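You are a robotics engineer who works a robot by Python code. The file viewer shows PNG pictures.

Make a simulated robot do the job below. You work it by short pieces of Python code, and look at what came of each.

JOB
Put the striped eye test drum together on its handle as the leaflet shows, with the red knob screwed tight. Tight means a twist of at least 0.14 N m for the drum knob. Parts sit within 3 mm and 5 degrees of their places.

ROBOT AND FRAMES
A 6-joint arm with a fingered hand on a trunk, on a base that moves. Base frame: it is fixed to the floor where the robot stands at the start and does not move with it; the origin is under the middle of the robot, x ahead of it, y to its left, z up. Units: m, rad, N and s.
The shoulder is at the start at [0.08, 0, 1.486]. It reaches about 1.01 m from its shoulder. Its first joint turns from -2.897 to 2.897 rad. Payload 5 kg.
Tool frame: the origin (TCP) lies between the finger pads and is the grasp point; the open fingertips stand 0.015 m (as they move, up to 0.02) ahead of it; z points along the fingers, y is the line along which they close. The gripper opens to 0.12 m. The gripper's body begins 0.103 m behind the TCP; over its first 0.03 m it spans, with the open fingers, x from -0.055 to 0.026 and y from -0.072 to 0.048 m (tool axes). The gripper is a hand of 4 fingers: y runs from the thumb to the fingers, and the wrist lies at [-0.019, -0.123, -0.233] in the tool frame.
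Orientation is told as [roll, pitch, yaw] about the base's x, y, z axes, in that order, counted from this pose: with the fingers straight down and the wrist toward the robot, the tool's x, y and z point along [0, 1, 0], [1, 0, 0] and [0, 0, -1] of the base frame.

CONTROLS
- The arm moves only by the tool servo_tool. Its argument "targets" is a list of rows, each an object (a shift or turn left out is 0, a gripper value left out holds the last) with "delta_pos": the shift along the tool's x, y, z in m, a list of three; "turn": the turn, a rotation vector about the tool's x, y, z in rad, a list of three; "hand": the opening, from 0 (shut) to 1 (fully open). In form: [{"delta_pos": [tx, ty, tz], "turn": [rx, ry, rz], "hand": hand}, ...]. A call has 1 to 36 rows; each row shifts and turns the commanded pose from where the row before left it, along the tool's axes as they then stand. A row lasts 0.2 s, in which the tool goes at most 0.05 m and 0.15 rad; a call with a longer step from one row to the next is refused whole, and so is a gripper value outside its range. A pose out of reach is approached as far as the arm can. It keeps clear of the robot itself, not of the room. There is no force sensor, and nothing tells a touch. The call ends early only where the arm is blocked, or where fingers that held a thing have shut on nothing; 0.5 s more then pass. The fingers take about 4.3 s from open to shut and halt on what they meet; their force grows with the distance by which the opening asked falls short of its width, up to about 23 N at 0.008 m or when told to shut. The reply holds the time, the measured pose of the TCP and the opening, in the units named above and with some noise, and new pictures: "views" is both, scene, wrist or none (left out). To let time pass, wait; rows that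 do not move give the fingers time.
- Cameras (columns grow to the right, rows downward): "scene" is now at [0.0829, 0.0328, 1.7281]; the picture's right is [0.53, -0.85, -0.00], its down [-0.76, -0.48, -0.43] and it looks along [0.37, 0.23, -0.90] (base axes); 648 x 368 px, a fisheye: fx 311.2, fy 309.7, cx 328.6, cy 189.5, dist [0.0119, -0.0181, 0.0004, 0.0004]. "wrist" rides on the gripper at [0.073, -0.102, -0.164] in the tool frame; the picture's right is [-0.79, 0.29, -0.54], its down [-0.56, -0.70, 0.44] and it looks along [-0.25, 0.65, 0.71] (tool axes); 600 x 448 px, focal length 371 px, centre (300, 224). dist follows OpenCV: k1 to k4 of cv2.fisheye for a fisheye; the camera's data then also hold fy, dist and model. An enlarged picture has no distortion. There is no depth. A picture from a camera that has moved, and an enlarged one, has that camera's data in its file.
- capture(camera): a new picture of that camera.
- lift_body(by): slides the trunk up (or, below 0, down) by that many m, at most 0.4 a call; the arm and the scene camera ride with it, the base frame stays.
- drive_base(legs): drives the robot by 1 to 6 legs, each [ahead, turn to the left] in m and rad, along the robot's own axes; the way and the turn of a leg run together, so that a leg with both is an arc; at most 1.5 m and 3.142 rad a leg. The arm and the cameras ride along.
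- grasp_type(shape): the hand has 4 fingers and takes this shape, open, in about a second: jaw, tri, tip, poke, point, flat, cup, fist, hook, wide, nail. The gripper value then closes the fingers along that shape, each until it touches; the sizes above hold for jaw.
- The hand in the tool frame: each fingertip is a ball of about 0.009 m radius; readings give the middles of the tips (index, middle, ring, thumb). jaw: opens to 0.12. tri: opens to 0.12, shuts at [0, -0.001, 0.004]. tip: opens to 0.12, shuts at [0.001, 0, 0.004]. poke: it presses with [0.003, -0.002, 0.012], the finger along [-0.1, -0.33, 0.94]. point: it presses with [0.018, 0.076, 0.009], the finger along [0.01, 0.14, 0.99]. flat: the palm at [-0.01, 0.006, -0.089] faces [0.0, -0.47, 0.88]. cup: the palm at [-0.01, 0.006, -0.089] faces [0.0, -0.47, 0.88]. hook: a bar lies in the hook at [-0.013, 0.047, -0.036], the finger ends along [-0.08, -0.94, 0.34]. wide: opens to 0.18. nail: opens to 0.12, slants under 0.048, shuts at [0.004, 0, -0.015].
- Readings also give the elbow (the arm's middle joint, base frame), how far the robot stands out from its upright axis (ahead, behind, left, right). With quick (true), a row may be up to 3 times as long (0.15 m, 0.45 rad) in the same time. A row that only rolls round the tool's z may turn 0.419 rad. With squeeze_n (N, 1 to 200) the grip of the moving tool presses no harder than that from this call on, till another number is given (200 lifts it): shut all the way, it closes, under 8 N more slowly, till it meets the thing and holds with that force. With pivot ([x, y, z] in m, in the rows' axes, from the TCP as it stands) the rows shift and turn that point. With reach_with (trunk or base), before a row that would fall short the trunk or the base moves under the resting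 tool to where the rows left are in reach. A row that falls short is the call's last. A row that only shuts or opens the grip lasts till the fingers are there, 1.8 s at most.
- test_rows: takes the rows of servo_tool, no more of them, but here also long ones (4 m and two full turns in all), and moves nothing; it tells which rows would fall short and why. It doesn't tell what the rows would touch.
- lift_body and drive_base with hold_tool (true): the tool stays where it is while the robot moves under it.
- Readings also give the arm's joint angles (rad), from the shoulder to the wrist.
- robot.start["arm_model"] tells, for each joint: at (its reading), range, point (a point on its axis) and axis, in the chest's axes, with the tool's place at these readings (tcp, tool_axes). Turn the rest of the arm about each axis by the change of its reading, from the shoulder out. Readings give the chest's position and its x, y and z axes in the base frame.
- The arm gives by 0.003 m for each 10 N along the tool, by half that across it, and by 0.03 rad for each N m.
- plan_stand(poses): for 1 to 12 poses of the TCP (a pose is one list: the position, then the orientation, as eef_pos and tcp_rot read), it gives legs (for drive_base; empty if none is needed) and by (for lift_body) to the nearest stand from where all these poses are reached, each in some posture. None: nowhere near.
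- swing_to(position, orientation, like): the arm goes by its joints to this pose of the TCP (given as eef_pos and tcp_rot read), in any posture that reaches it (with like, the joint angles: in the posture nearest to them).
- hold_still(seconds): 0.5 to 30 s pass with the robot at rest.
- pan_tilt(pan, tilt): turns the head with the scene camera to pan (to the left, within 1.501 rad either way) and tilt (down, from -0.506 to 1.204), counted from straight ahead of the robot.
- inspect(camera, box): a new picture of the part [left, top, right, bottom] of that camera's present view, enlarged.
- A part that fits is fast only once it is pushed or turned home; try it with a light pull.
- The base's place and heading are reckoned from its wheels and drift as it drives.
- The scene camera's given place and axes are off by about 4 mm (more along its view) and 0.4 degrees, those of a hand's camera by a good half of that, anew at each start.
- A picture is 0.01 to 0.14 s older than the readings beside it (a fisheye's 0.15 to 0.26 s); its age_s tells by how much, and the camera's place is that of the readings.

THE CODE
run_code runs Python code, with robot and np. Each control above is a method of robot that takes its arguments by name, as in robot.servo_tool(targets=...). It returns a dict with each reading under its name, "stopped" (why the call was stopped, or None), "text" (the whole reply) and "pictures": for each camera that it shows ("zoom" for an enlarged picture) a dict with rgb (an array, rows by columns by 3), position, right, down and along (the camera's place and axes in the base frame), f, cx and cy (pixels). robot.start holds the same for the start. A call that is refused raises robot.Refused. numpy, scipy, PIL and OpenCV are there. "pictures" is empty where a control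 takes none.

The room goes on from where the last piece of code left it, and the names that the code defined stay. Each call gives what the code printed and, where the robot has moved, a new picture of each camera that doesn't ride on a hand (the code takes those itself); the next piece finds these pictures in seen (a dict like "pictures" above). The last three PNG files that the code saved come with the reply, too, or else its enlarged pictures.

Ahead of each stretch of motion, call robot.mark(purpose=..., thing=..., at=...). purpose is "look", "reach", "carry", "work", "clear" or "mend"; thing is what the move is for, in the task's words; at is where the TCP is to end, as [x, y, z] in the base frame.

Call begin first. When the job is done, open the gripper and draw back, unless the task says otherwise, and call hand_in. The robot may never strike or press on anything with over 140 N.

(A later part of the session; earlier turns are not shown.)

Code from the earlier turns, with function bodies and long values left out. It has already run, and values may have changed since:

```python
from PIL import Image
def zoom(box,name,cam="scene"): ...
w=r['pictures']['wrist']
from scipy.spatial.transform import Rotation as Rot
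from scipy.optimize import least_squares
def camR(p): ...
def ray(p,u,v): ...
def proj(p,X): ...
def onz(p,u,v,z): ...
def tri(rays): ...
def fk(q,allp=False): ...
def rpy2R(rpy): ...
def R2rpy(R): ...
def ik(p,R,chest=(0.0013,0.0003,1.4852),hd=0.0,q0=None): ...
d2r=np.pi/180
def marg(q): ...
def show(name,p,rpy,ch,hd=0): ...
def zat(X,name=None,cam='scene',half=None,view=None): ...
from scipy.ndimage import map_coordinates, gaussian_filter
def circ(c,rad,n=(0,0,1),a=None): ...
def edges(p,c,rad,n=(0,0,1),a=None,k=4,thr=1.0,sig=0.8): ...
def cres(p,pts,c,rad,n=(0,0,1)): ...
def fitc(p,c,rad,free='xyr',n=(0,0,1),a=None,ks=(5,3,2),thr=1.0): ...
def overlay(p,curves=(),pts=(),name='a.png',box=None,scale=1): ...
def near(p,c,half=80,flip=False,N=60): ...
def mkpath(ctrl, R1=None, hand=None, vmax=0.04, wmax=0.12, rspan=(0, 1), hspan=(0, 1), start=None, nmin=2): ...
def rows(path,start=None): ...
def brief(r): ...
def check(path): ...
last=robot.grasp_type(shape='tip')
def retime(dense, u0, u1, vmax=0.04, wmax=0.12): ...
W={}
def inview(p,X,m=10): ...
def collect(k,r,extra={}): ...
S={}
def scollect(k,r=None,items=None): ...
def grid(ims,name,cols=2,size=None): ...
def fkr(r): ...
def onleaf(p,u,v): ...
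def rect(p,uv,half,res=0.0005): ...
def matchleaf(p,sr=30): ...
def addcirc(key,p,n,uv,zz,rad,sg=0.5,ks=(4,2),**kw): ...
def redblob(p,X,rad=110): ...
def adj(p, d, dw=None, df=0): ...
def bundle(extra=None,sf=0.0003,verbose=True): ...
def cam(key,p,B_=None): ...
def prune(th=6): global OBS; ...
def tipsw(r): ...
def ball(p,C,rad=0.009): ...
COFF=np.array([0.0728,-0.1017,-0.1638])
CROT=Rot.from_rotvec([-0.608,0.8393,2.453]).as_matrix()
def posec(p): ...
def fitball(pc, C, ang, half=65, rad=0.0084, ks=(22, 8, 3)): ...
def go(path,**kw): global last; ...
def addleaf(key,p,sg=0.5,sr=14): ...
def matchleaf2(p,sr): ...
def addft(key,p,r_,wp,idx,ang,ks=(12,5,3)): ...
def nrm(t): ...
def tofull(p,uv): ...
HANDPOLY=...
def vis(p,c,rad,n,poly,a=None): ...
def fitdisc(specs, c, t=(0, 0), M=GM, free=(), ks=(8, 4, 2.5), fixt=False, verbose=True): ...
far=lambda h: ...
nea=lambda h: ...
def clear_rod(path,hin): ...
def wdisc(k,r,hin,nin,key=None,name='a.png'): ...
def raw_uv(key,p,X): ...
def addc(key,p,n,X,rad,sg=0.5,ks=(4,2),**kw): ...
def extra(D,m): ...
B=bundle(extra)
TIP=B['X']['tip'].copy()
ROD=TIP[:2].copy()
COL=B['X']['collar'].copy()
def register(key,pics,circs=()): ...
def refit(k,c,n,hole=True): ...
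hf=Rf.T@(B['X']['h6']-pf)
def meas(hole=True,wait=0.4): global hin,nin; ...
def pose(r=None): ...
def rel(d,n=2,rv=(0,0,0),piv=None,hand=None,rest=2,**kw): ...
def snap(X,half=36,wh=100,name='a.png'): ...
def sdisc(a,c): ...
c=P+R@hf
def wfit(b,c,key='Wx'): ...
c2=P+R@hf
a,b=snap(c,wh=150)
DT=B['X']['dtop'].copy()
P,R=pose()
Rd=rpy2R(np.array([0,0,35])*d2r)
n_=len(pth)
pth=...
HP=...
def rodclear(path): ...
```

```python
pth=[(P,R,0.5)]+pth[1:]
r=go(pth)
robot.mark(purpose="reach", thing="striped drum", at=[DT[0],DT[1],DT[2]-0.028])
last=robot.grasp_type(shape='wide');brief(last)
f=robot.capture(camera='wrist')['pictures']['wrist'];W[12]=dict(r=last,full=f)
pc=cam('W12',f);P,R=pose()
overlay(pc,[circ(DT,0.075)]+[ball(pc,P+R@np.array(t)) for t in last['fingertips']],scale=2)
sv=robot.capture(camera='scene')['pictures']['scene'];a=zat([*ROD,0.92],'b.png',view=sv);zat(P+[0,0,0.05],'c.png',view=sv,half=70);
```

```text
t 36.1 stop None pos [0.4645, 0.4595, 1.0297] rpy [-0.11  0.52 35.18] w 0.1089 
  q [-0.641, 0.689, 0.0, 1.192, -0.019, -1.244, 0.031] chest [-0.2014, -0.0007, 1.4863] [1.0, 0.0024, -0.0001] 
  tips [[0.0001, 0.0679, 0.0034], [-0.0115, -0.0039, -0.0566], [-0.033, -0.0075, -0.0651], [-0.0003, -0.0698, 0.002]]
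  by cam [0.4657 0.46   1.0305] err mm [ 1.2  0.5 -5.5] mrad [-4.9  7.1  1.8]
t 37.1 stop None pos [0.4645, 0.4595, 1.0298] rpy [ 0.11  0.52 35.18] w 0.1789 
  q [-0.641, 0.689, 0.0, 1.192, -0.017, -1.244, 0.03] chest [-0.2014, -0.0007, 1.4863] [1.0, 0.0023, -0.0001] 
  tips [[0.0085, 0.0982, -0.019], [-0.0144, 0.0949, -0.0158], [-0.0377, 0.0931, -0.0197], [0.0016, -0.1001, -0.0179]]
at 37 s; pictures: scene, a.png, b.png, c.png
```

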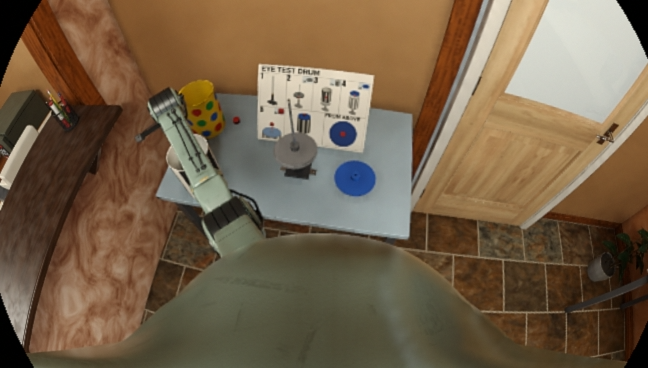

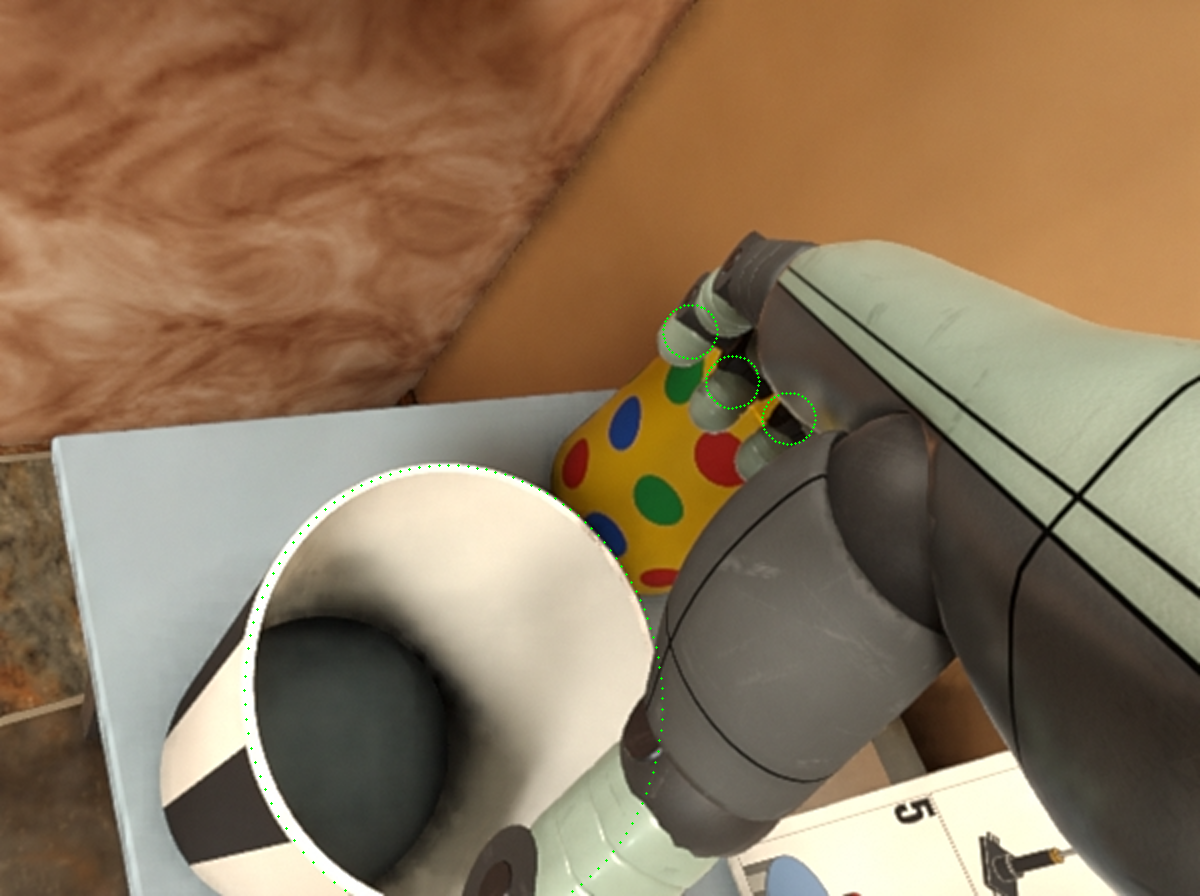

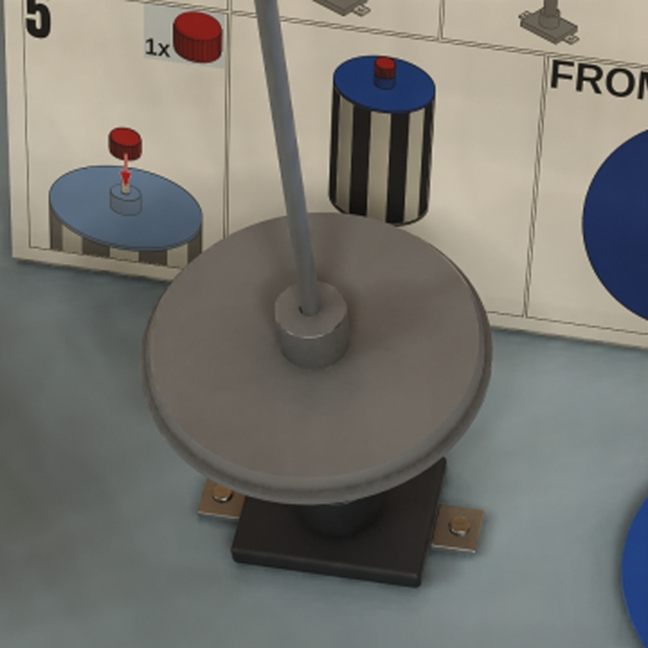

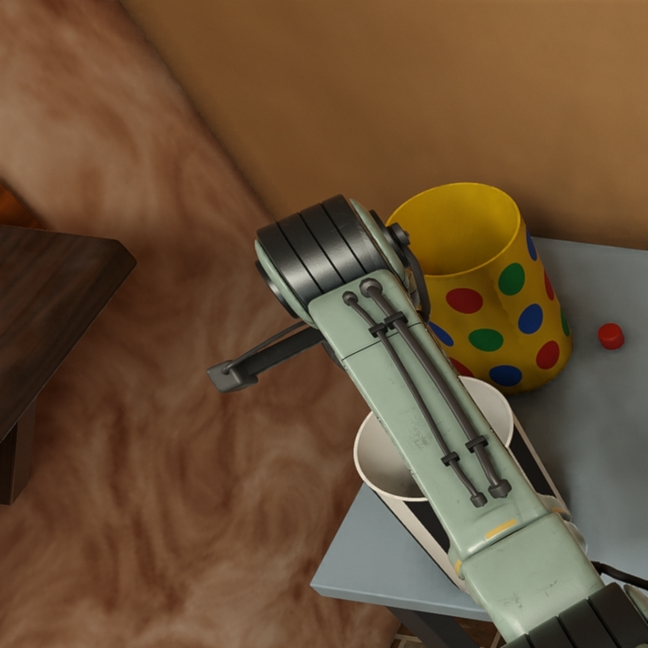

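```python
def intool(p,u,v,x):
    P,R=posec(p);o,d=ray(cam('Wx',p),u,v);o=R.T@(o-P);d=R.T@d;return o+d*(x-o[0])/d[0]
for x in(0.008,0.012,0.016):
    print(x,'jaw IP',intool(w,253,397,x),'MCP',intool(w,303,350,x+0.002),'| wide IP',intool(f,250,440,x),'MCP',intool(f,320,368,x+0.002))
a0=cam('S6',S[6]['disc']);b0=cam('W6',W[6]['disc']);P6,R6=posec(W[6]['full'])
for nm,u1,u2 in [('IP',(371,261),(281,289)),('MCP',(427,164),(335,289))]:
    X=tri([ray(a0,*u1),ray(b0,*u2)]);print(nm,R6.T@(X[0]-P6),X[1])
print(fitc(pc,DT,0.075,a=np.linspace(40,200,80)*d2r,ks=(3,2))[:2],DT)
S[12]=dict(disc=a);register('S12',[a,zat([0.70,-0.04,0.9],view=sv,half=42)])
sd=cam('S12',a);cg,tg,_,_=fitdisc([(sd,'hub',None,None,1),(sd,'boss',None,None,1),(sd,'bot',nea(85),None,1)],[*ROD,0.9203],ks=(8,4,4,2.5))
print(fitc(sd,np.array([*ROD,0.8863]),0.075,'xy',a=near(sd,COL,85))[0],fitc(sd,np.array([*ROD,0.8863]),0.075,'yz',a=near(sd,COL,85))[0])
```

```text
0.008 jaw IP [ 0.008  -0.0571 -0.0111] MCP [ 0.01   -0.044  -0.0457] | wide IP [ 0.008  -0.0742 -0.0227] MCP [ 0.01   -0.0538 -0.0609]
0.012 jaw IP [ 0.012  -0.0599 -0.0206] MCP [ 0.014  -0.0478 -0.0533] | wide IP [ 0.012  -0.0759 -0.0315] MCP [ 0.014  -0.0569 -0.0676]
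0.016 jaw IP [ 0.016  -0.0627 -0.0301] MCP [ 0.018  -0.0515 -0.0609] | wide IP [ 0.016  -0.0777 -0.0403] MCP [ 0.018  -0.06   -0.0743]
IP [ 0.0109 -0.0351 -0.019 ] [0.00010290041361415514, 0.00010290041361408628]
MCP [ 0.0156 -0.0472 -0.0596] [0.00012028657201202834, 0.00012028657201199575]
(array([0.4637, 0.4606, 0.9608]), np.float64(0.0751026314302726)) [0.4645 0.4595 0.9608]
S12 13 dv [ 0.07 -0.04 -0.06 -0.23 -0.03 -0.14] res 0.32
c [0.5206 0.1077 0.917 ] tilt deg [-0.48 -0.05] free [] [(171, 0.58), (155, 0.52), (119, 0.12)]
[0.5185 0.1073 0.8863] [0.5187 0.1073 0.886 ]
at 37 s; pictures: 212_zoom.png
```

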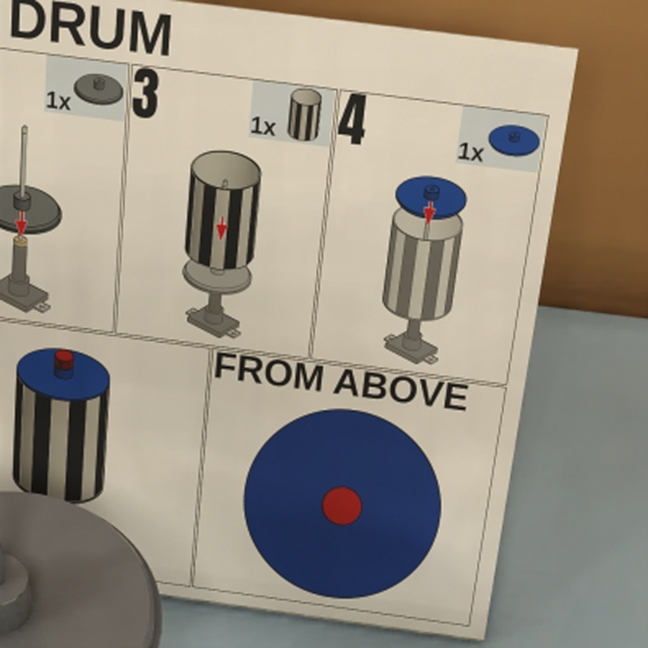

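```python
DT[:2]=[0.4643,0.4599]
Pd=DT-Rd@np.array([-0.005,0.003,-0.024])
pth=mkpath([Pd+[0,0,0.04],Pd],Rd,vmax=0.028,rspan=(0,0.5))+[(Pd,Rd,0.0),(Pd,Rd,0.0),(Pd,Rd,0.0)]
check(pth)
r=go(pth,views='wrist',squeeze_n=15)
f=r['pictures']['wrist'];W[13]=dict(r=r,full=f)
pc=cam('W13',f);P,R=pose()
overlay(pc,[circ(DT,0.075),circ(DT-[0,0,0.2],0.075)]+[ball(pc,P+R@np.array(t)) for t in last['fingertips']],scale=2)
W[13]['fing']=zat(P+R@np.array(last['fingertips'][1]),'b.png','wrist',50,f)
```

```text
rows 9 maxerr 0.0000 minmarg 0.77 maxdq 0.07 q end [-0.65  0.65  0.    0.99 -0.03 -0.99  0.05]
t 44.3 stop None pos [0.4586, 0.4623, 0.9372] rpy [-0.11 -0.11 34.78] w 0.0057 
  q [-0.653, 0.648, 0.0, 0.99, -0.038, -0.991, 0.058] chest [-0.2014, -0.0008, 1.4863] [1.0, 0.0023, -0.0001] 
  tips [[0.0086, 0.0103, 0.0054], [-0.0139, 0.0086, 0.0051], [-0.0365, 0.01, 0.0002], [0.0006, -0.0166, 0.004]]
  by cam [0.4596 0.4625 0.9375] err mm [0.6 0.2 0.7] mrad [-1.4 -3.5 -4.4]
at 44 s; pictures: scene, a.png, b.png
```

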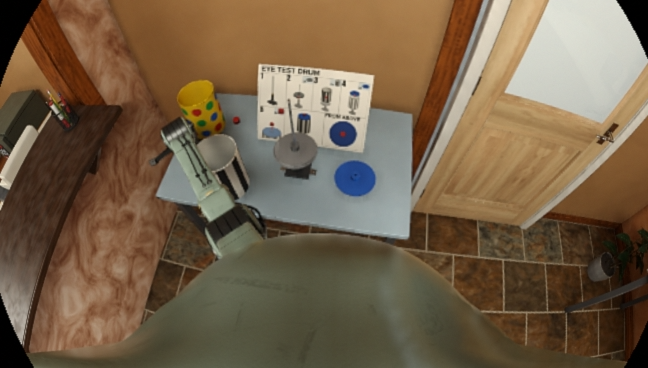

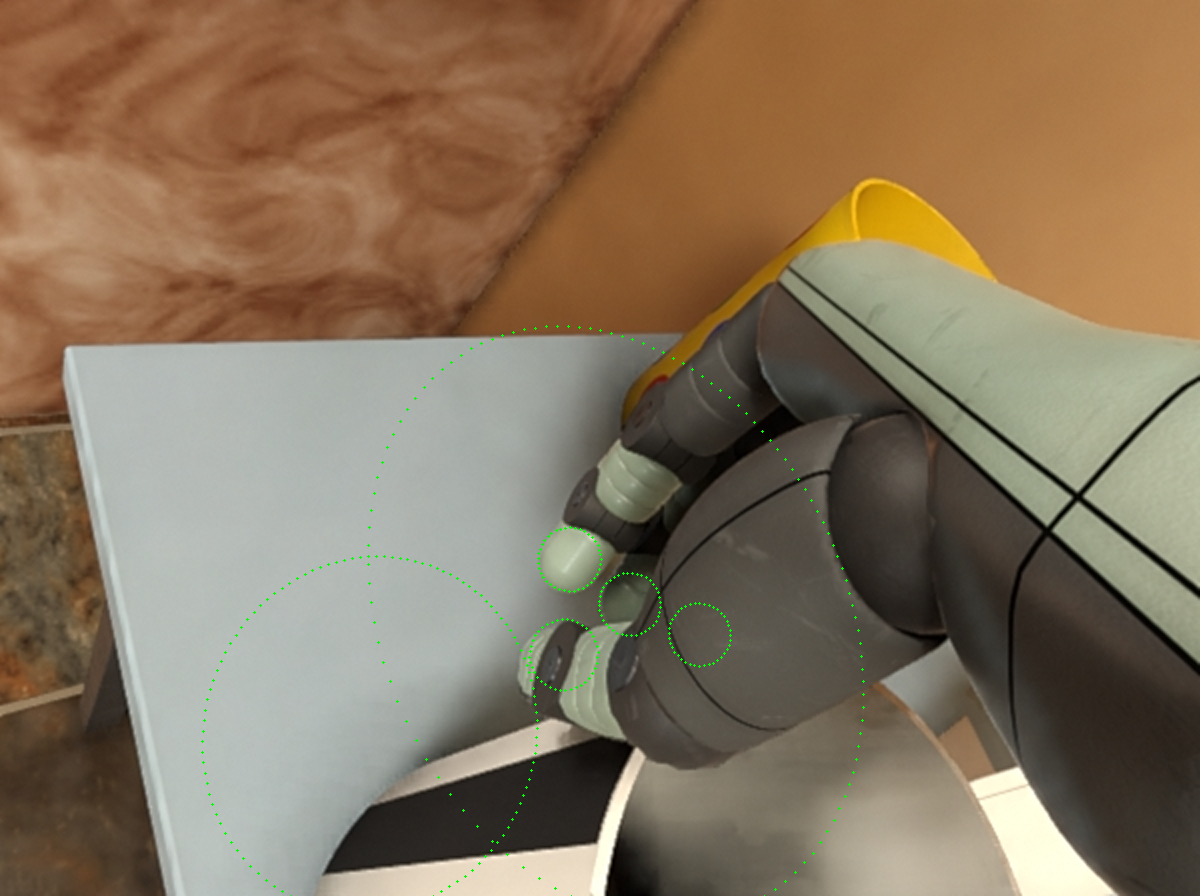

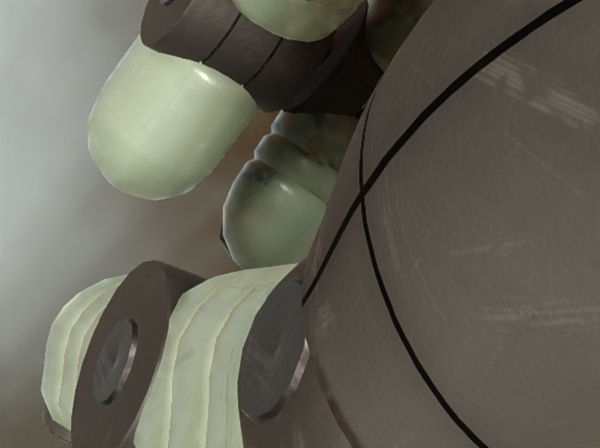

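```python
sv=robot.capture(camera='scene')['pictures']['scene'];f=robot.capture(camera='wrist')['pictures']['wrist']
a=zat([0.5,0.36,0.88],'a.png',view=sv,half=45);b=zat([0.55,0.3,0.88],'b.png',view=sv,half=100)
Image.fromarray(f['rgb']).save('c.png')
print(onz(cam('S12',sv),218,151,DT[2]))
```

```text
[0.4656 0.3479 0.9608]
at 44 s; pictures: a.png, b.png, c.png
```

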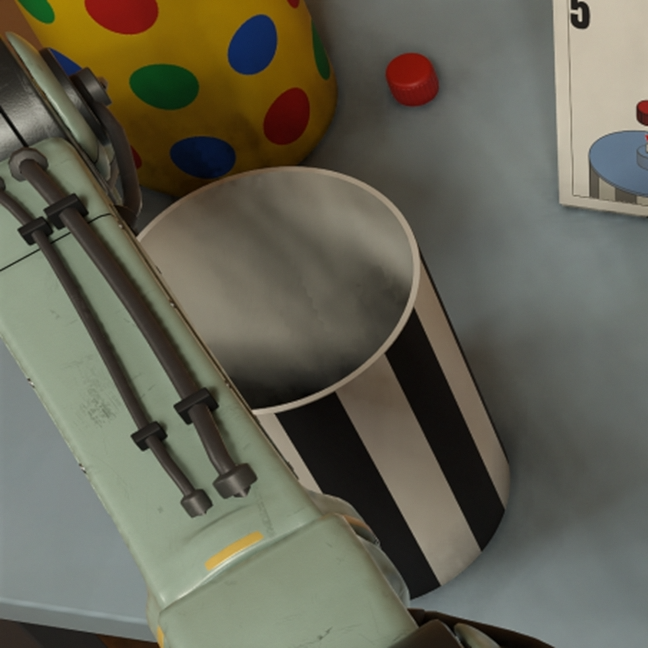

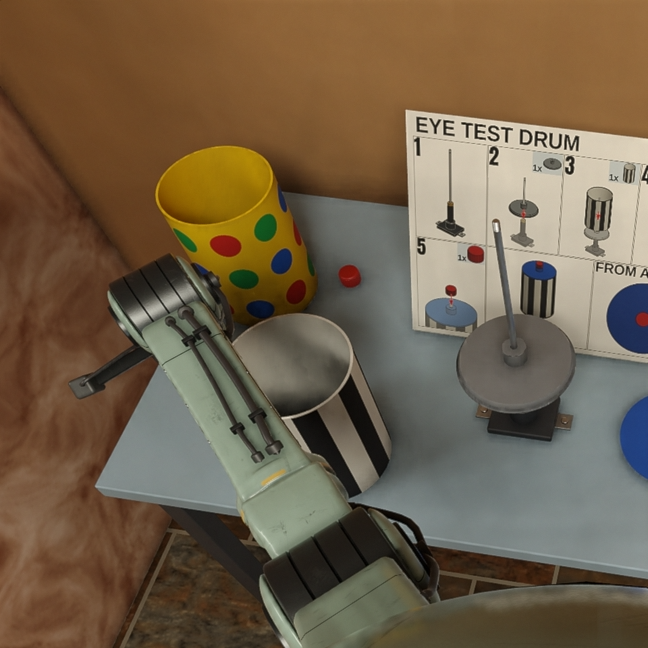

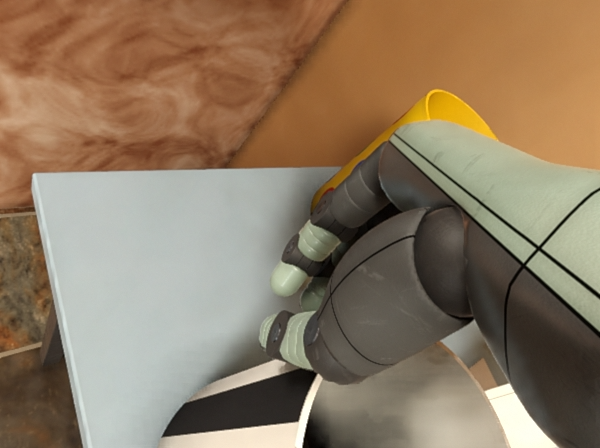

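```python
register('S13',[b,zat([0.70,-0.04,0.9],view=sv,half=42),zat([0.745,0.18,0.9],view=sv,half=42)])
sa=cam('S13',a)
c0=onz(sa,262,290,DT[2]);print(c0)
ang=np.linspace(-170,50,110)*d2r
ct,rt,pts,e=fitc(sa,c0,0.075,'xy',a=ang,ks=(14,8,3,2));print('top',ct,rt,e)
cb,rb,pts2,e=fitc(sa,ct-[0,0,0.2],0.075,'xy',a=np.linspace(-138,-65,60)*d2r,ks=(8,3,2));print('bottom',cb,e)
overlay(sa,[circ(ct,0.075),circ(cb,0.075)],[pts,pts2],scale=2)
pc=cam('W13',f);overlay(pc,[circ(ct,0.075),circ(ct-[0,0,0.2],0.075)],scale=2,name='b.png')
P,R=pose();print('in tool',R.T@(ct-P));print([np.linalg.norm((P+R@np.array(t)-ct)[:2])-0.075-0.009 for t in last['fingertips']])
print('knob',onz(sa,*redblob(sa,B['X']['knob']),B['X']['knob'][2]),B['X']['knob'])
```

```text
S13 35 dv [ 0.04 -0.01 -0.07  0.03 -0.1  -0.29] res 0.34
[0.4574 0.3604 0.9608]
top [0.4595 0.3597 0.9608] 0.075 0.13123397781226767
bottom [0.4596 0.3601 0.7608] 0.22948927980684247
in tool [-0.0845 -0.0586 -0.0232]
[np.float64(0.03178078675658782), np.float64(0.013446516379831278), np.float64(-0.0002658136506737876), np.float64(0.010835047515995408)]
knob [0.7661 0.3858 0.7706] [0.7659 0.3856 0.7706]
at 44 s; pictures: a.png, b.png
```

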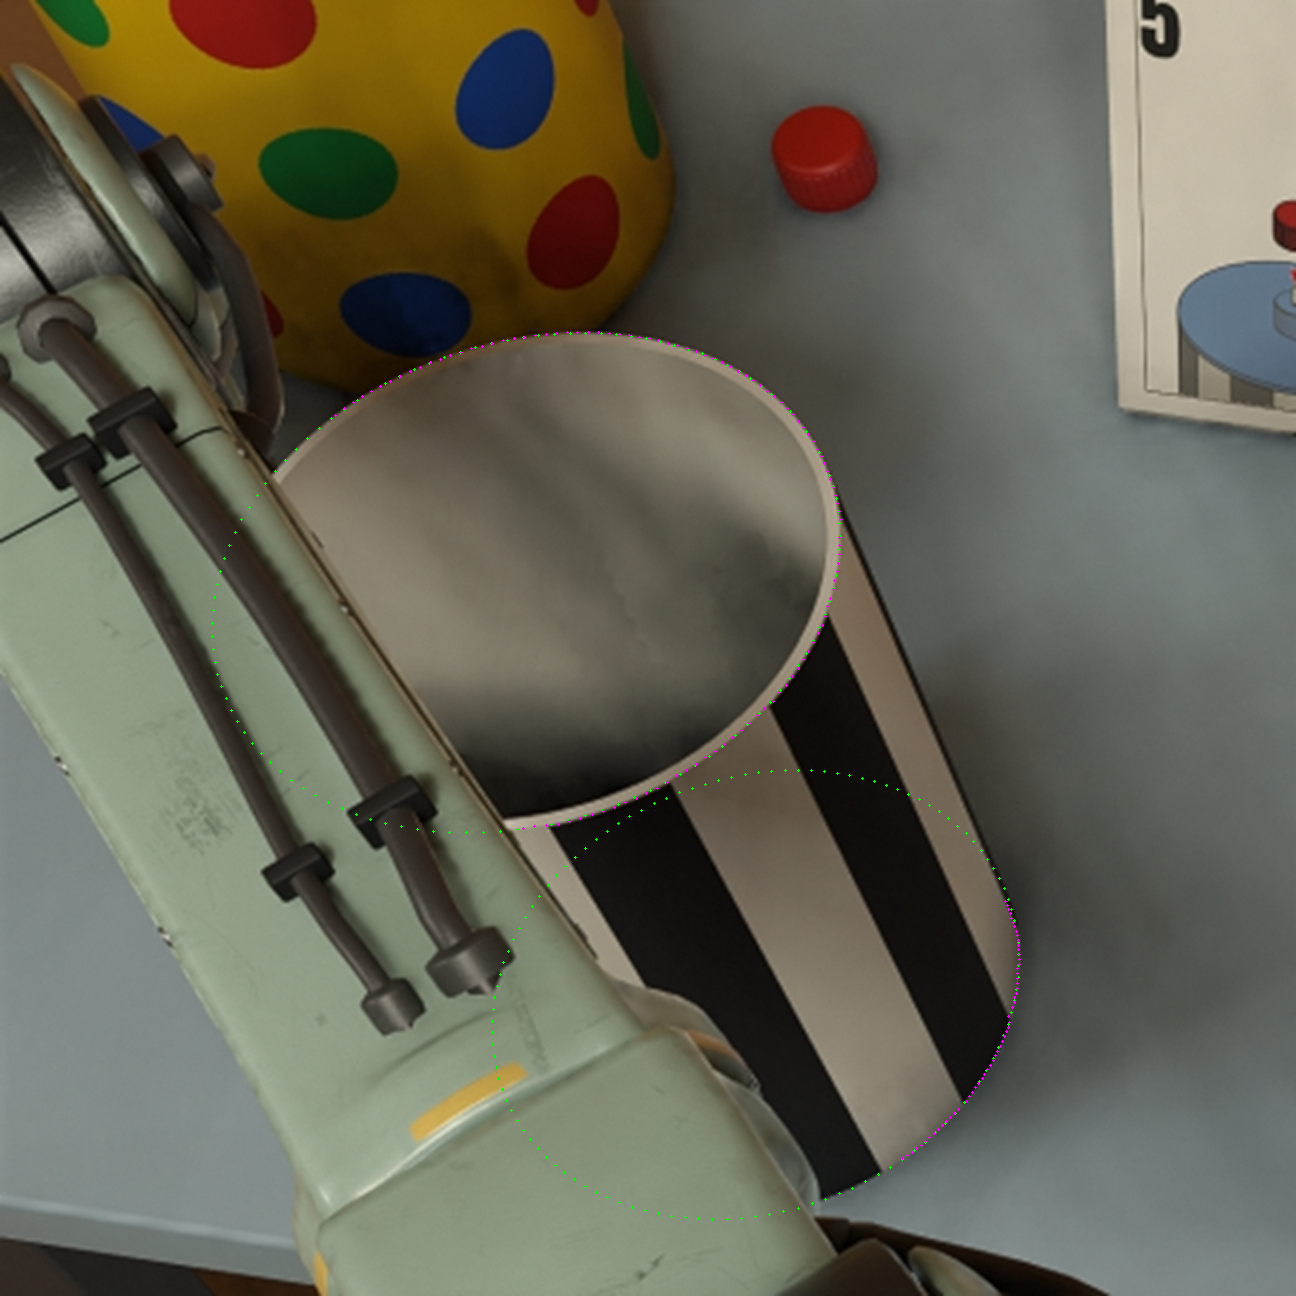

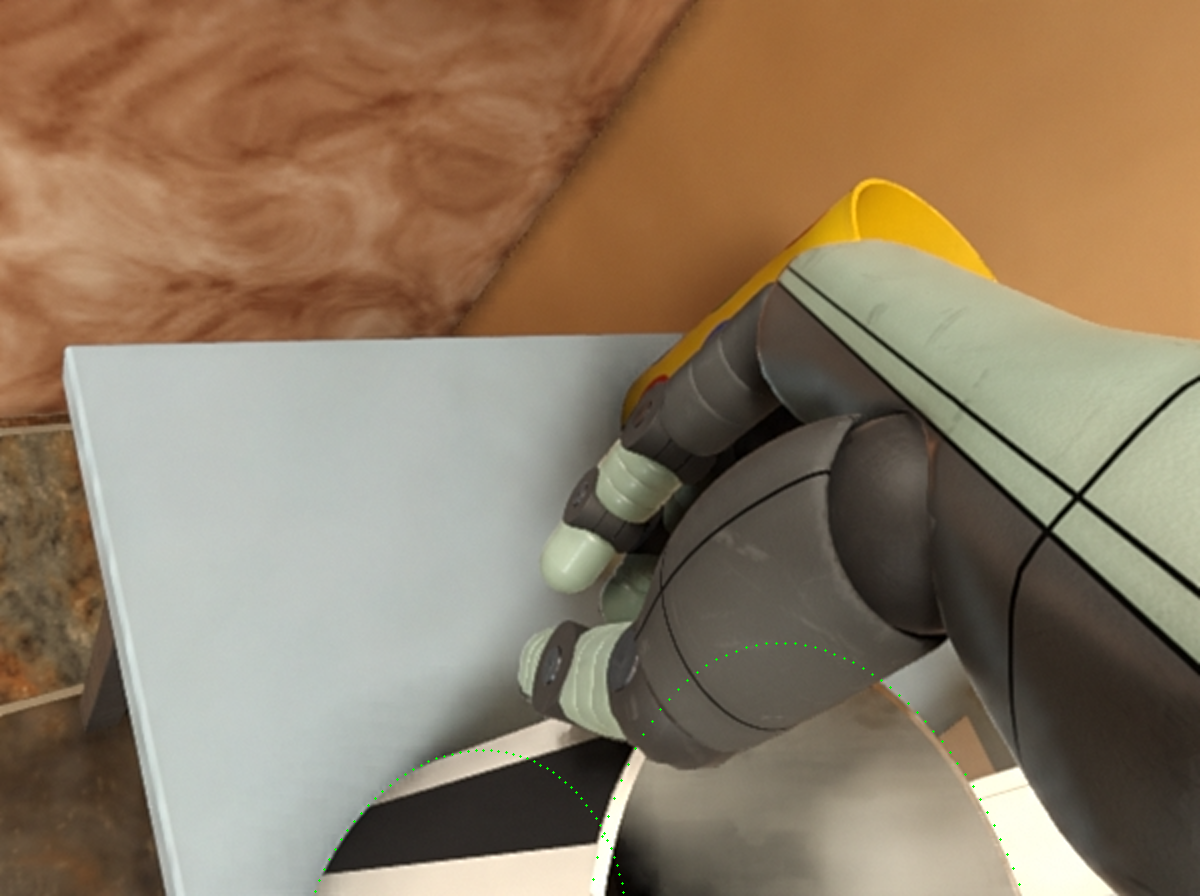

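```python
DT=np.array([0.4595,0.3598,0.9608]);dtop=DT.copy()
Rd=rpy2R(np.array([0,8,35])*d2r);fw=np.array([np.cos(35*d2r),np.sin(35*d2r),0])
Pd=DT+0.0735*fw-[0,0,0.026]-Rd@np.array([-0.003,-0.0015,0.0047])
P,R=pose()
robot.mark(purpose="mend", thing="striped drum", at=Pd.tolist())
pth=mkpath([P+[0,0.012,0.075],P+[0,0.005,0.075],Pd+[0,0,0.075],Pd+[0,0,0.075],Pd],Rd,hand=0.05/0.18,vmax=0.02,rspan=(0.2,0.75),hspan=(0.2,0.68))
check(pth)
for p_,Q,h in pth:
    hw=h*0.18/2+0.009;tp=p_+np.array([[0.008,hw,.005],[-.014,hw,.005],[-.036,hw,0],[0,-hw,.004]])@Q.T
    print(p_,round(h*0.18,3),np.round(np.hypot(np.abs(np.linalg.norm(tp[:,:2]-DT[:2],axis=1)-0.0735),np.maximum(tp[:,2]-DT[2],0))-0.0105,3))
r=go(pth+[pth[-1]],views='wrist')
f=r['pictures']['wrist'];pc=cam('W14',f);P,R=pose()
overlay(pc,[circ(DT,0.075),circ(DT-[0,0,0.2],0.072)]+[ball(pc,P+R@np.array(t)) for t in last['fingertips']],scale=2)
```

```text
rows 13 maxerr 0.0000 minmarg 0.59 maxdq 0.10 q end [-0.53  0.87  0.    0.63  0.05 -0.99 -0.1 ]
[0.4596 0.4631 0.9412] 0.006 [0.033 0.016 0.002 0.013]
[0.4596 0.4647 0.9521] 0.006 [0.034 0.018 0.003 0.015]
[0.4602 0.4664 0.9703] 0.006 [0.036 0.02  0.008 0.017]
[0.4631 0.4651 0.9883] 0.012 [0.042 0.028 0.022 0.023]
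[0.4714 0.457  1.002 ] 0.02 [0.046 0.036 0.034 0.03 ]
[0.4832 0.4444 1.0079] 0.029 [0.045 0.038 0.039 0.034]
[0.4957 0.431  1.0083] 0.038 [0.042 0.038 0.041 0.038]
[0.5077 0.4183 1.0032] 0.046 [0.038 0.036 0.04  0.04 ]
[0.5161 0.4094 0.99  ] 0.05 [0.03  0.029 0.035 0.033]
[0.5191 0.4063 0.9722] 0.05 [0.025 0.025 0.03  0.024]
[0.5197 0.4057 0.9539] 0.05 [0.025 0.025 0.03  0.021]
[0.5197 0.4056 0.9429] 0.05 [0.025 0.025 0.03  0.021]
[0.5197 0.4056 0.9392] 0.05 [0.025 0.025 0.03  0.021]
t 47.2 stop None pos [0.5182, 0.4053, 0.9395] rpy [ 0.06  7.85 34.95] w 0.0483 
  q [-0.525, 0.862, 0.0, 0.634, 0.047, -0.99, -0.098] chest [-0.2026, -0.0005, 1.4865] [1.0, 0.0023, -0.0002] 
  tips [[0.0084, 0.0338, 0.0049], [-0.0144, 0.0334, 0.0051], [-0.0356, 0.0355, 0.0004], [-0.0005, -0.0347, 0.0043]]
  by cam [0.5192 0.4046 0.9401] err mm [-0.6 -1.   0.9] mrad [ 0.  -1.8 -1.3]
at 47 s; pictures: scene, a.png
```

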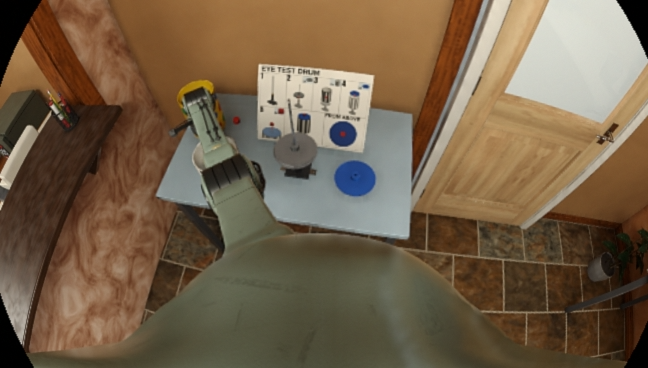

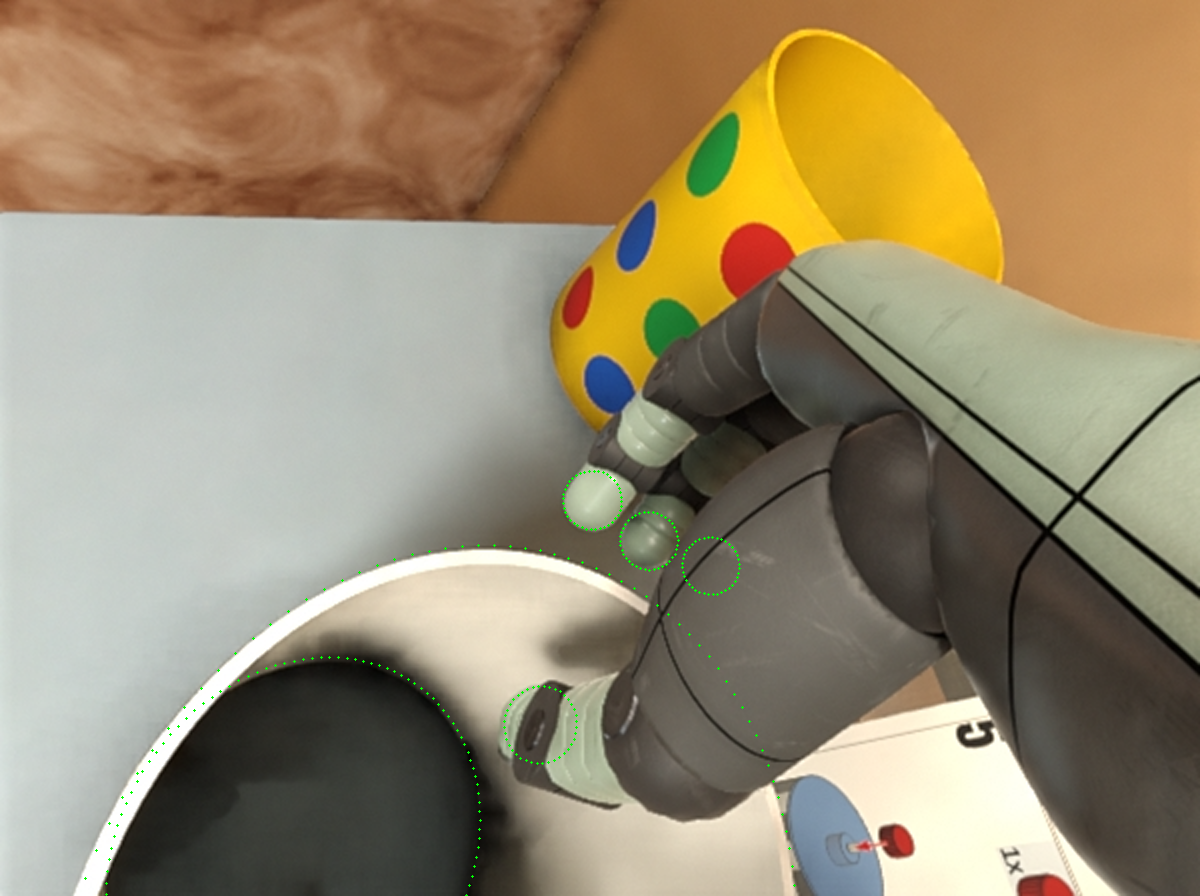

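```python
P,R=pose()
r=go([(P,R,0.0),(P,R,0.0)],views='wrist',squeeze_n=200)
DM=dict(to=[0.075,0.0],ti=[0.072,0.0],bi=[0.072,-0.2],bo=[0.075,-0.2])
def rng(a0,a1,yaw): return lambda p,c:(yaw+np.linspace(a0,a1,80))*d2r
def wdrum(c,n,yaw,name='a.png',ks=(10,6,4,4,2.5),bottom=True):
    f=robot.capture(camera='wrist')['pictures']['wrist'];zz=robot.inspect(camera='wrist',box=[20,210,340,448])['pictures']['zoom']
    # camera pose from the joint readings
    P,R=pose();q=dict(zz);Rc=R@CROT;q.update(position=P+R@COFF,right=Rc[:,0],down=Rc[:,1],along=Rc[:,2]);pd=cam('Wx',q)
    sp=[(pd,'to',rng(0,85,yaw),None,1),(pd,'ti',rng(0,85,yaw),None,1)]+([(pd,'bi',rng(-70,40,yaw),None,1)] if bottom else [])
    c,t,m,E=fitdisc(sp,c,n[:2]/n[2],M=DM,ks=ks);n=nrm(t)
    overlay(pd,[circ(c+n*m[k][1],m[k][0],n)[::2] for k in('to','ti','bi')],E,scale=2,name=name)
    print('top in hand',R.T@(c-P),'axis in hand deg',np.round((R.T@n)[:2]/d2r,2),'bottom',c-0.2*n)
    return c,n,pd
c,n,pd=wdrum(DT,np.array([0,0,1.]),35)
```

```text
t 49.7 stop None pos [0.5188, 0.4055, 0.9375] rpy [-0.06  7.73 34.95] w 0.0 
  q [-0.525, 0.86, 0.0, 0.634, 0.047, -0.986, -0.098] chest [-0.2026, -0.0005, 1.4865] [1.0, 0.0023, -0.0002] 
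  tips [[0.0072, 0.0084, 0.0045], [-0.0151, 0.0081, 0.0038], [-0.0358, 0.0053, -0.0006], [-0.0001, -0.0081, 0.0025]]
  by cam [0.5191 0.4046 0.939 ] err mm [-0.1 -0.1 -1.2] mrad [ 1.  -1.7 -0.2]
c [0.4605 0.3605 0.9621] tilt deg [ 0.45 -0.45] free [] [(80, 0.21), (79, 0.2), (48, 1.14)]
top in hand [-0.0026 -0.0757 -0.013 ] axis in hand deg [-0.7  -7.67] bottom [0.4589 0.3621 0.7622]
at 50 s; pictures: scene, a.png
```

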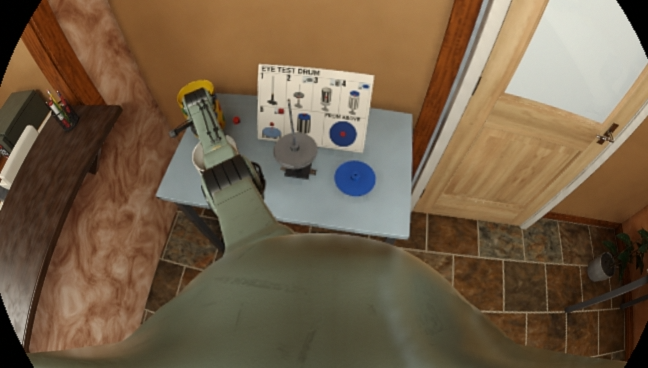

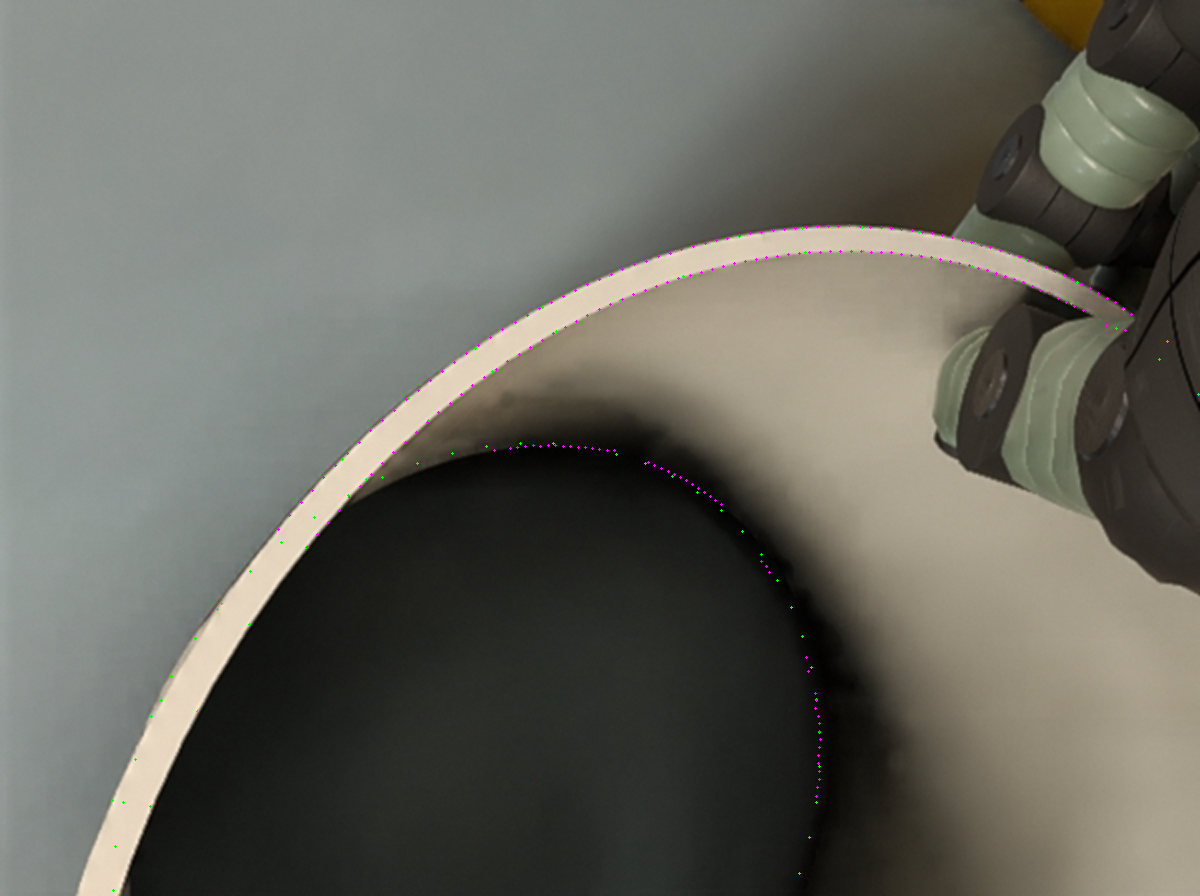

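```python
robot.mark(purpose="carry", thing="striped drum", at=[0.591,0.12,1.069])
P0,R0=pose();din=R0.T@(c-P0);dn=R0.T@np.array([0,0,1.])
r=rel([0,0,0.03],4,rest=1)
Image.fromarray(robot.capture(camera='wrist')['pictures']['wrist']['rgb']).save('b.png')
P,R=pose();c,n,pd=wdrum(P+R@din,R@dn,35)
```

```text
t 51.2 stop None pos [0.5187, 0.4065, 0.9675] rpy [-0.11  7.62 34.95] w 0.0 
  q [-0.525, 0.838, 0.0, 0.768, 0.044, -1.094, -0.091] chest [-0.2023, -0.0004, 1.4865] [1.0, 0.0023, -0.0003] 
  tips [[0.0072, 0.0084, 0.0045], [-0.0138, 0.0081, 0.0032], [-0.0364, 0.0035, 0.0001], [-0.0001, -0.0081, 0.0025]]
  by cam [0.52   0.4051 0.9699] err mm [0.9 0.5 0.9] mrad [ 2.3 -2.9 -1.1]
c [0.4634 0.3627 0.9838] tilt deg [-0.73  0.68] free [] [(43, 1.26), (62, 0.83), (48, 0.86)]
top in hand [-0.0025 -0.0719 -0.0044] axis in hand deg [ 0.92 -7.77] bottom [0.466  0.3603 0.7838]
at 51 s; pictures: scene, b.png, a.png
```

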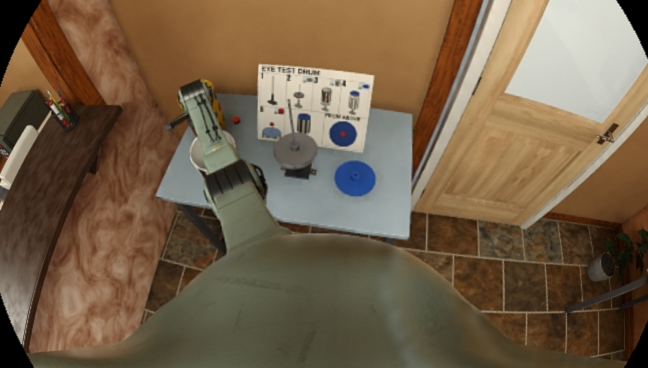

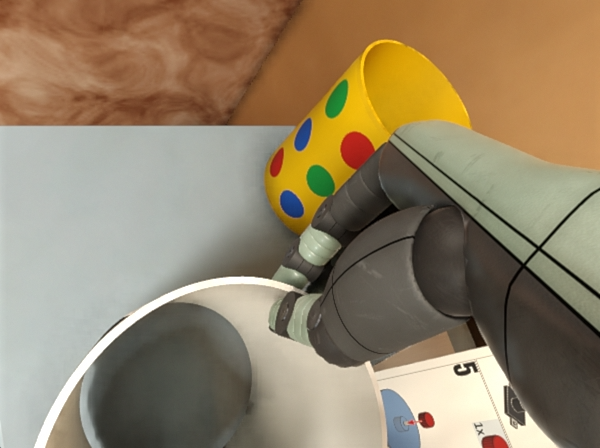

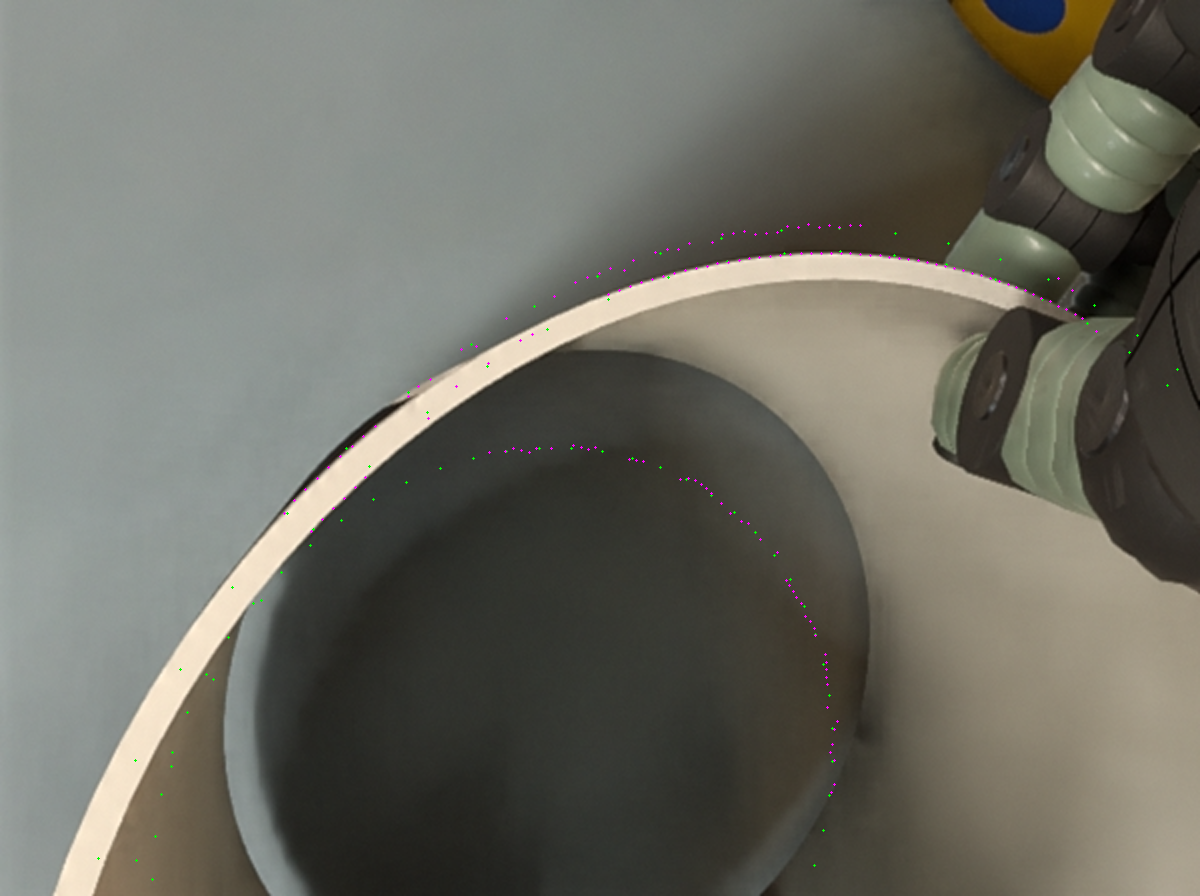

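```python
def initdrum(pd,pts,c,n):
    s=least_squares(lambda x:np.concatenate([cres(pd,np.array(v,float),x[:3]+nrm(x[3:])*DM[k][1],DM[k][0],nrm(x[3:])) for k,v in pts.items()]),np.r_[c,n[:2]/n[2]],x_scale=.001);print(np.round(s.fun,1));return s.x[:3],nrm(s.x[3:])
c,n=initdrum(pd,dict(bi=np.array([(600,350),(800,440),(870,630),(820,840),(226,720),(268,895)])/2,to=np.array([(830,253),(560,318),(58,895),(1040,290)])/2,ti=np.array([(830,279),(560,346),(250,605),(110,895)])/2),c,nrm([-0.14,-0.1]))
def wdrum(c,n,yaw,name='a.png',ks=(10,6,4,4,2.5),search=True):
    f=robot.capture(camera='wrist')['pictures']['wrist'];zz=robot.inspect(camera='wrist',box=[20,210,340,448])['pictures']['zoom'];z2_=robot.inspect(camera='wrist',box=[300,348,434,448])['pictures']['zoom']
    P,R=pose();Rc=R@CROT
    pd,pe=[cam('Wx',{**q,**dict(position=P+R@COFF,right=Rc[:,0],down=Rc[:,1],along=Rc[:,2])}) for q in(zz,z2_)]
    if search:  # coarse search over swings about the pinch
        g=np.linalg.norm(np.stack(np.gradient(gaussian_filter(pd['rgb'].astype(float),(1.5,1.5,0)),axis=(0,1))),axis=(0,3));g=np.minimum(g,6);best=[];pv=P+R@[0,0,0.004]
        for ax in np.arange(-6,6.1,0.25):
            for ay in np.arange(-3,3.1,0.25):
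                Q=Rot.from_rotvec(R@np.array([ax,ay,0])*d2r).as_matrix();c1=pv+Q@(c-pv);n1=Q@n;U=proj(pd,circ(c1-0.2*n1,0.072,n1,(yaw+np.linspace(-95,10,50))*d2r))
                best.append((map_coordinates(g,[U[:,1],U[:,0]],order=1).mean()-0.03*np.hypot(ax,ay),ax,ay,c1,n1))
        b=max(best,key=lambda x:x[0]);c,n=b[3:];print('search',np.round(b[:3],2))
    sp=[(pd,'to',rng(0,35,yaw),None,1),(pd,'ti',rng(0,90,yaw),None,1),(pd,'bi',rng(-100,10,yaw),None,1),(pd,'bi',rng(100,140,yaw),None,1.5),(pe,'ti',rng(-75,-50,yaw),None,3)]
    c,t,m,E=fitdisc(sp,c,n[:2]/n[2],M=DM,ks=ks);n=nrm(t)
    overlay(pd,[circ(c+n*m[k][1],m[k][0],n)[::2] for k in('to','ti','bi')],E[:4],scale=2,name=name)
    print('top in hand',R.T@(c-P),'axis in hand deg',np.round(np.arcsin((R.T@n)[:2])/d2r,2),'bottom',c-0.2*n,'lowest',circ(c-0.2*n,0.075,n)[:,2].min(),'pinch depth',(c-P-R@[0,0,0.004])@n)
    return c,n,pd
c,n,pd=wdrum(c,n,35)
```

```text
[-2.1  0.6  2.1 -2.8 -0.3  0.5  0.6  0.5 -2.2 -0.6  1.2 -0.5 -2.5  4.1]
search [ 5.54 -0.5   0.5 ]
c [0.4585 0.3601 0.9801] tilt deg [-7.54 -4.92] free [] [(77, 0.2), (74, 0.23), (80, 0.07), (70, 0.07), (49, 0.08)]
top in hand [-0.0018 -0.0769 -0.0001] axis in hand deg [  0.21 -16.51] bottom [0.4845 0.3771 0.7826] lowest 0.770936637132634 pinch depth 0.025788017925411764
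at 51 s; pictures: a.png
```

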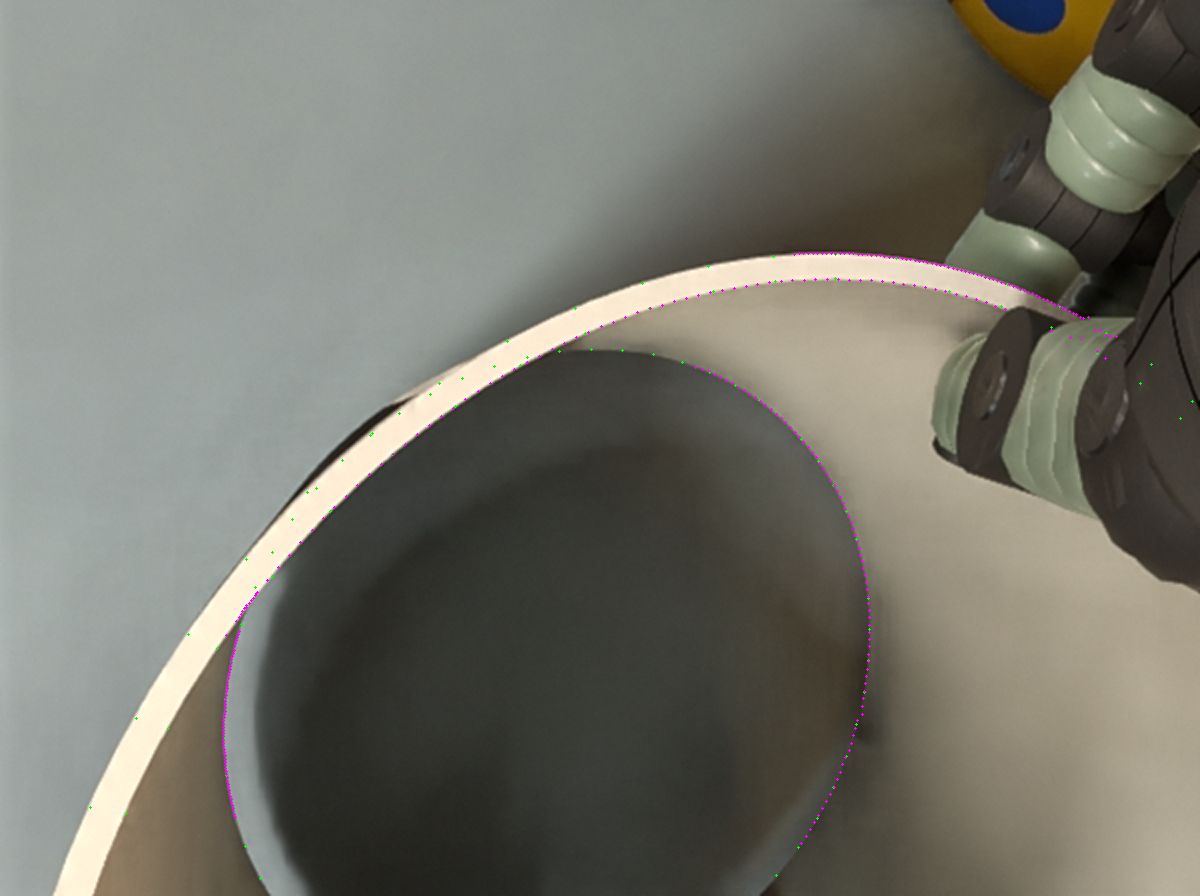

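```python
P,R=pose();din=R.T@(c-P);dn=R.T@n
r=rel([0,0,0.005],5,rv=np.cross(n,[0,0,1])*1.05,piv=P+R@[0,0,0.004],rest=2)
P,R=pose();c,n,pd=wdrum(P+R@din,R@dn,35);din=R.T@(c-P);dn=R.T@n
```

```text
t 52.9 stop None pos [0.5179, 0.4036, 0.9724] rpy [ 0.06 16.27 34.89] w 0.0 
  q [-0.529, 1.115, 0.0, 0.241, 0.035, -0.997, -0.091] chest [-0.2027, -0.0007, 1.4848] [1.0, 0.0023, -0.0004] 
  tips [[0.0072, 0.0084, 0.0045], [-0.0138, 0.0081, 0.0032], [-0.0364, 0.0035, 0.0001], [-0.0001, -0.0081, 0.0025]]
  by cam [0.5177 0.4042 0.9727] err mm [-2.9 -1.3 -2. ] mrad [ 3.7 -8.9  1.1]
search [ 4.88 -0.75  0.  ]
c [0.4581 0.3602 0.9937] tilt deg [-0.74 -0.32] free [] [(77, 0.22), (75, 0.23), (76, 0.15), (70, 0.07), (49, 0.08)]
top in hand [-0.0019 -0.0769  0.0007] axis in hand deg [  0.27 -17.17] bottom [0.4607 0.3613 0.7937] lowest 0.7926597136484383 pinch depth 0.02582310366145851
at 53 s; pictures: scene, a.png
```

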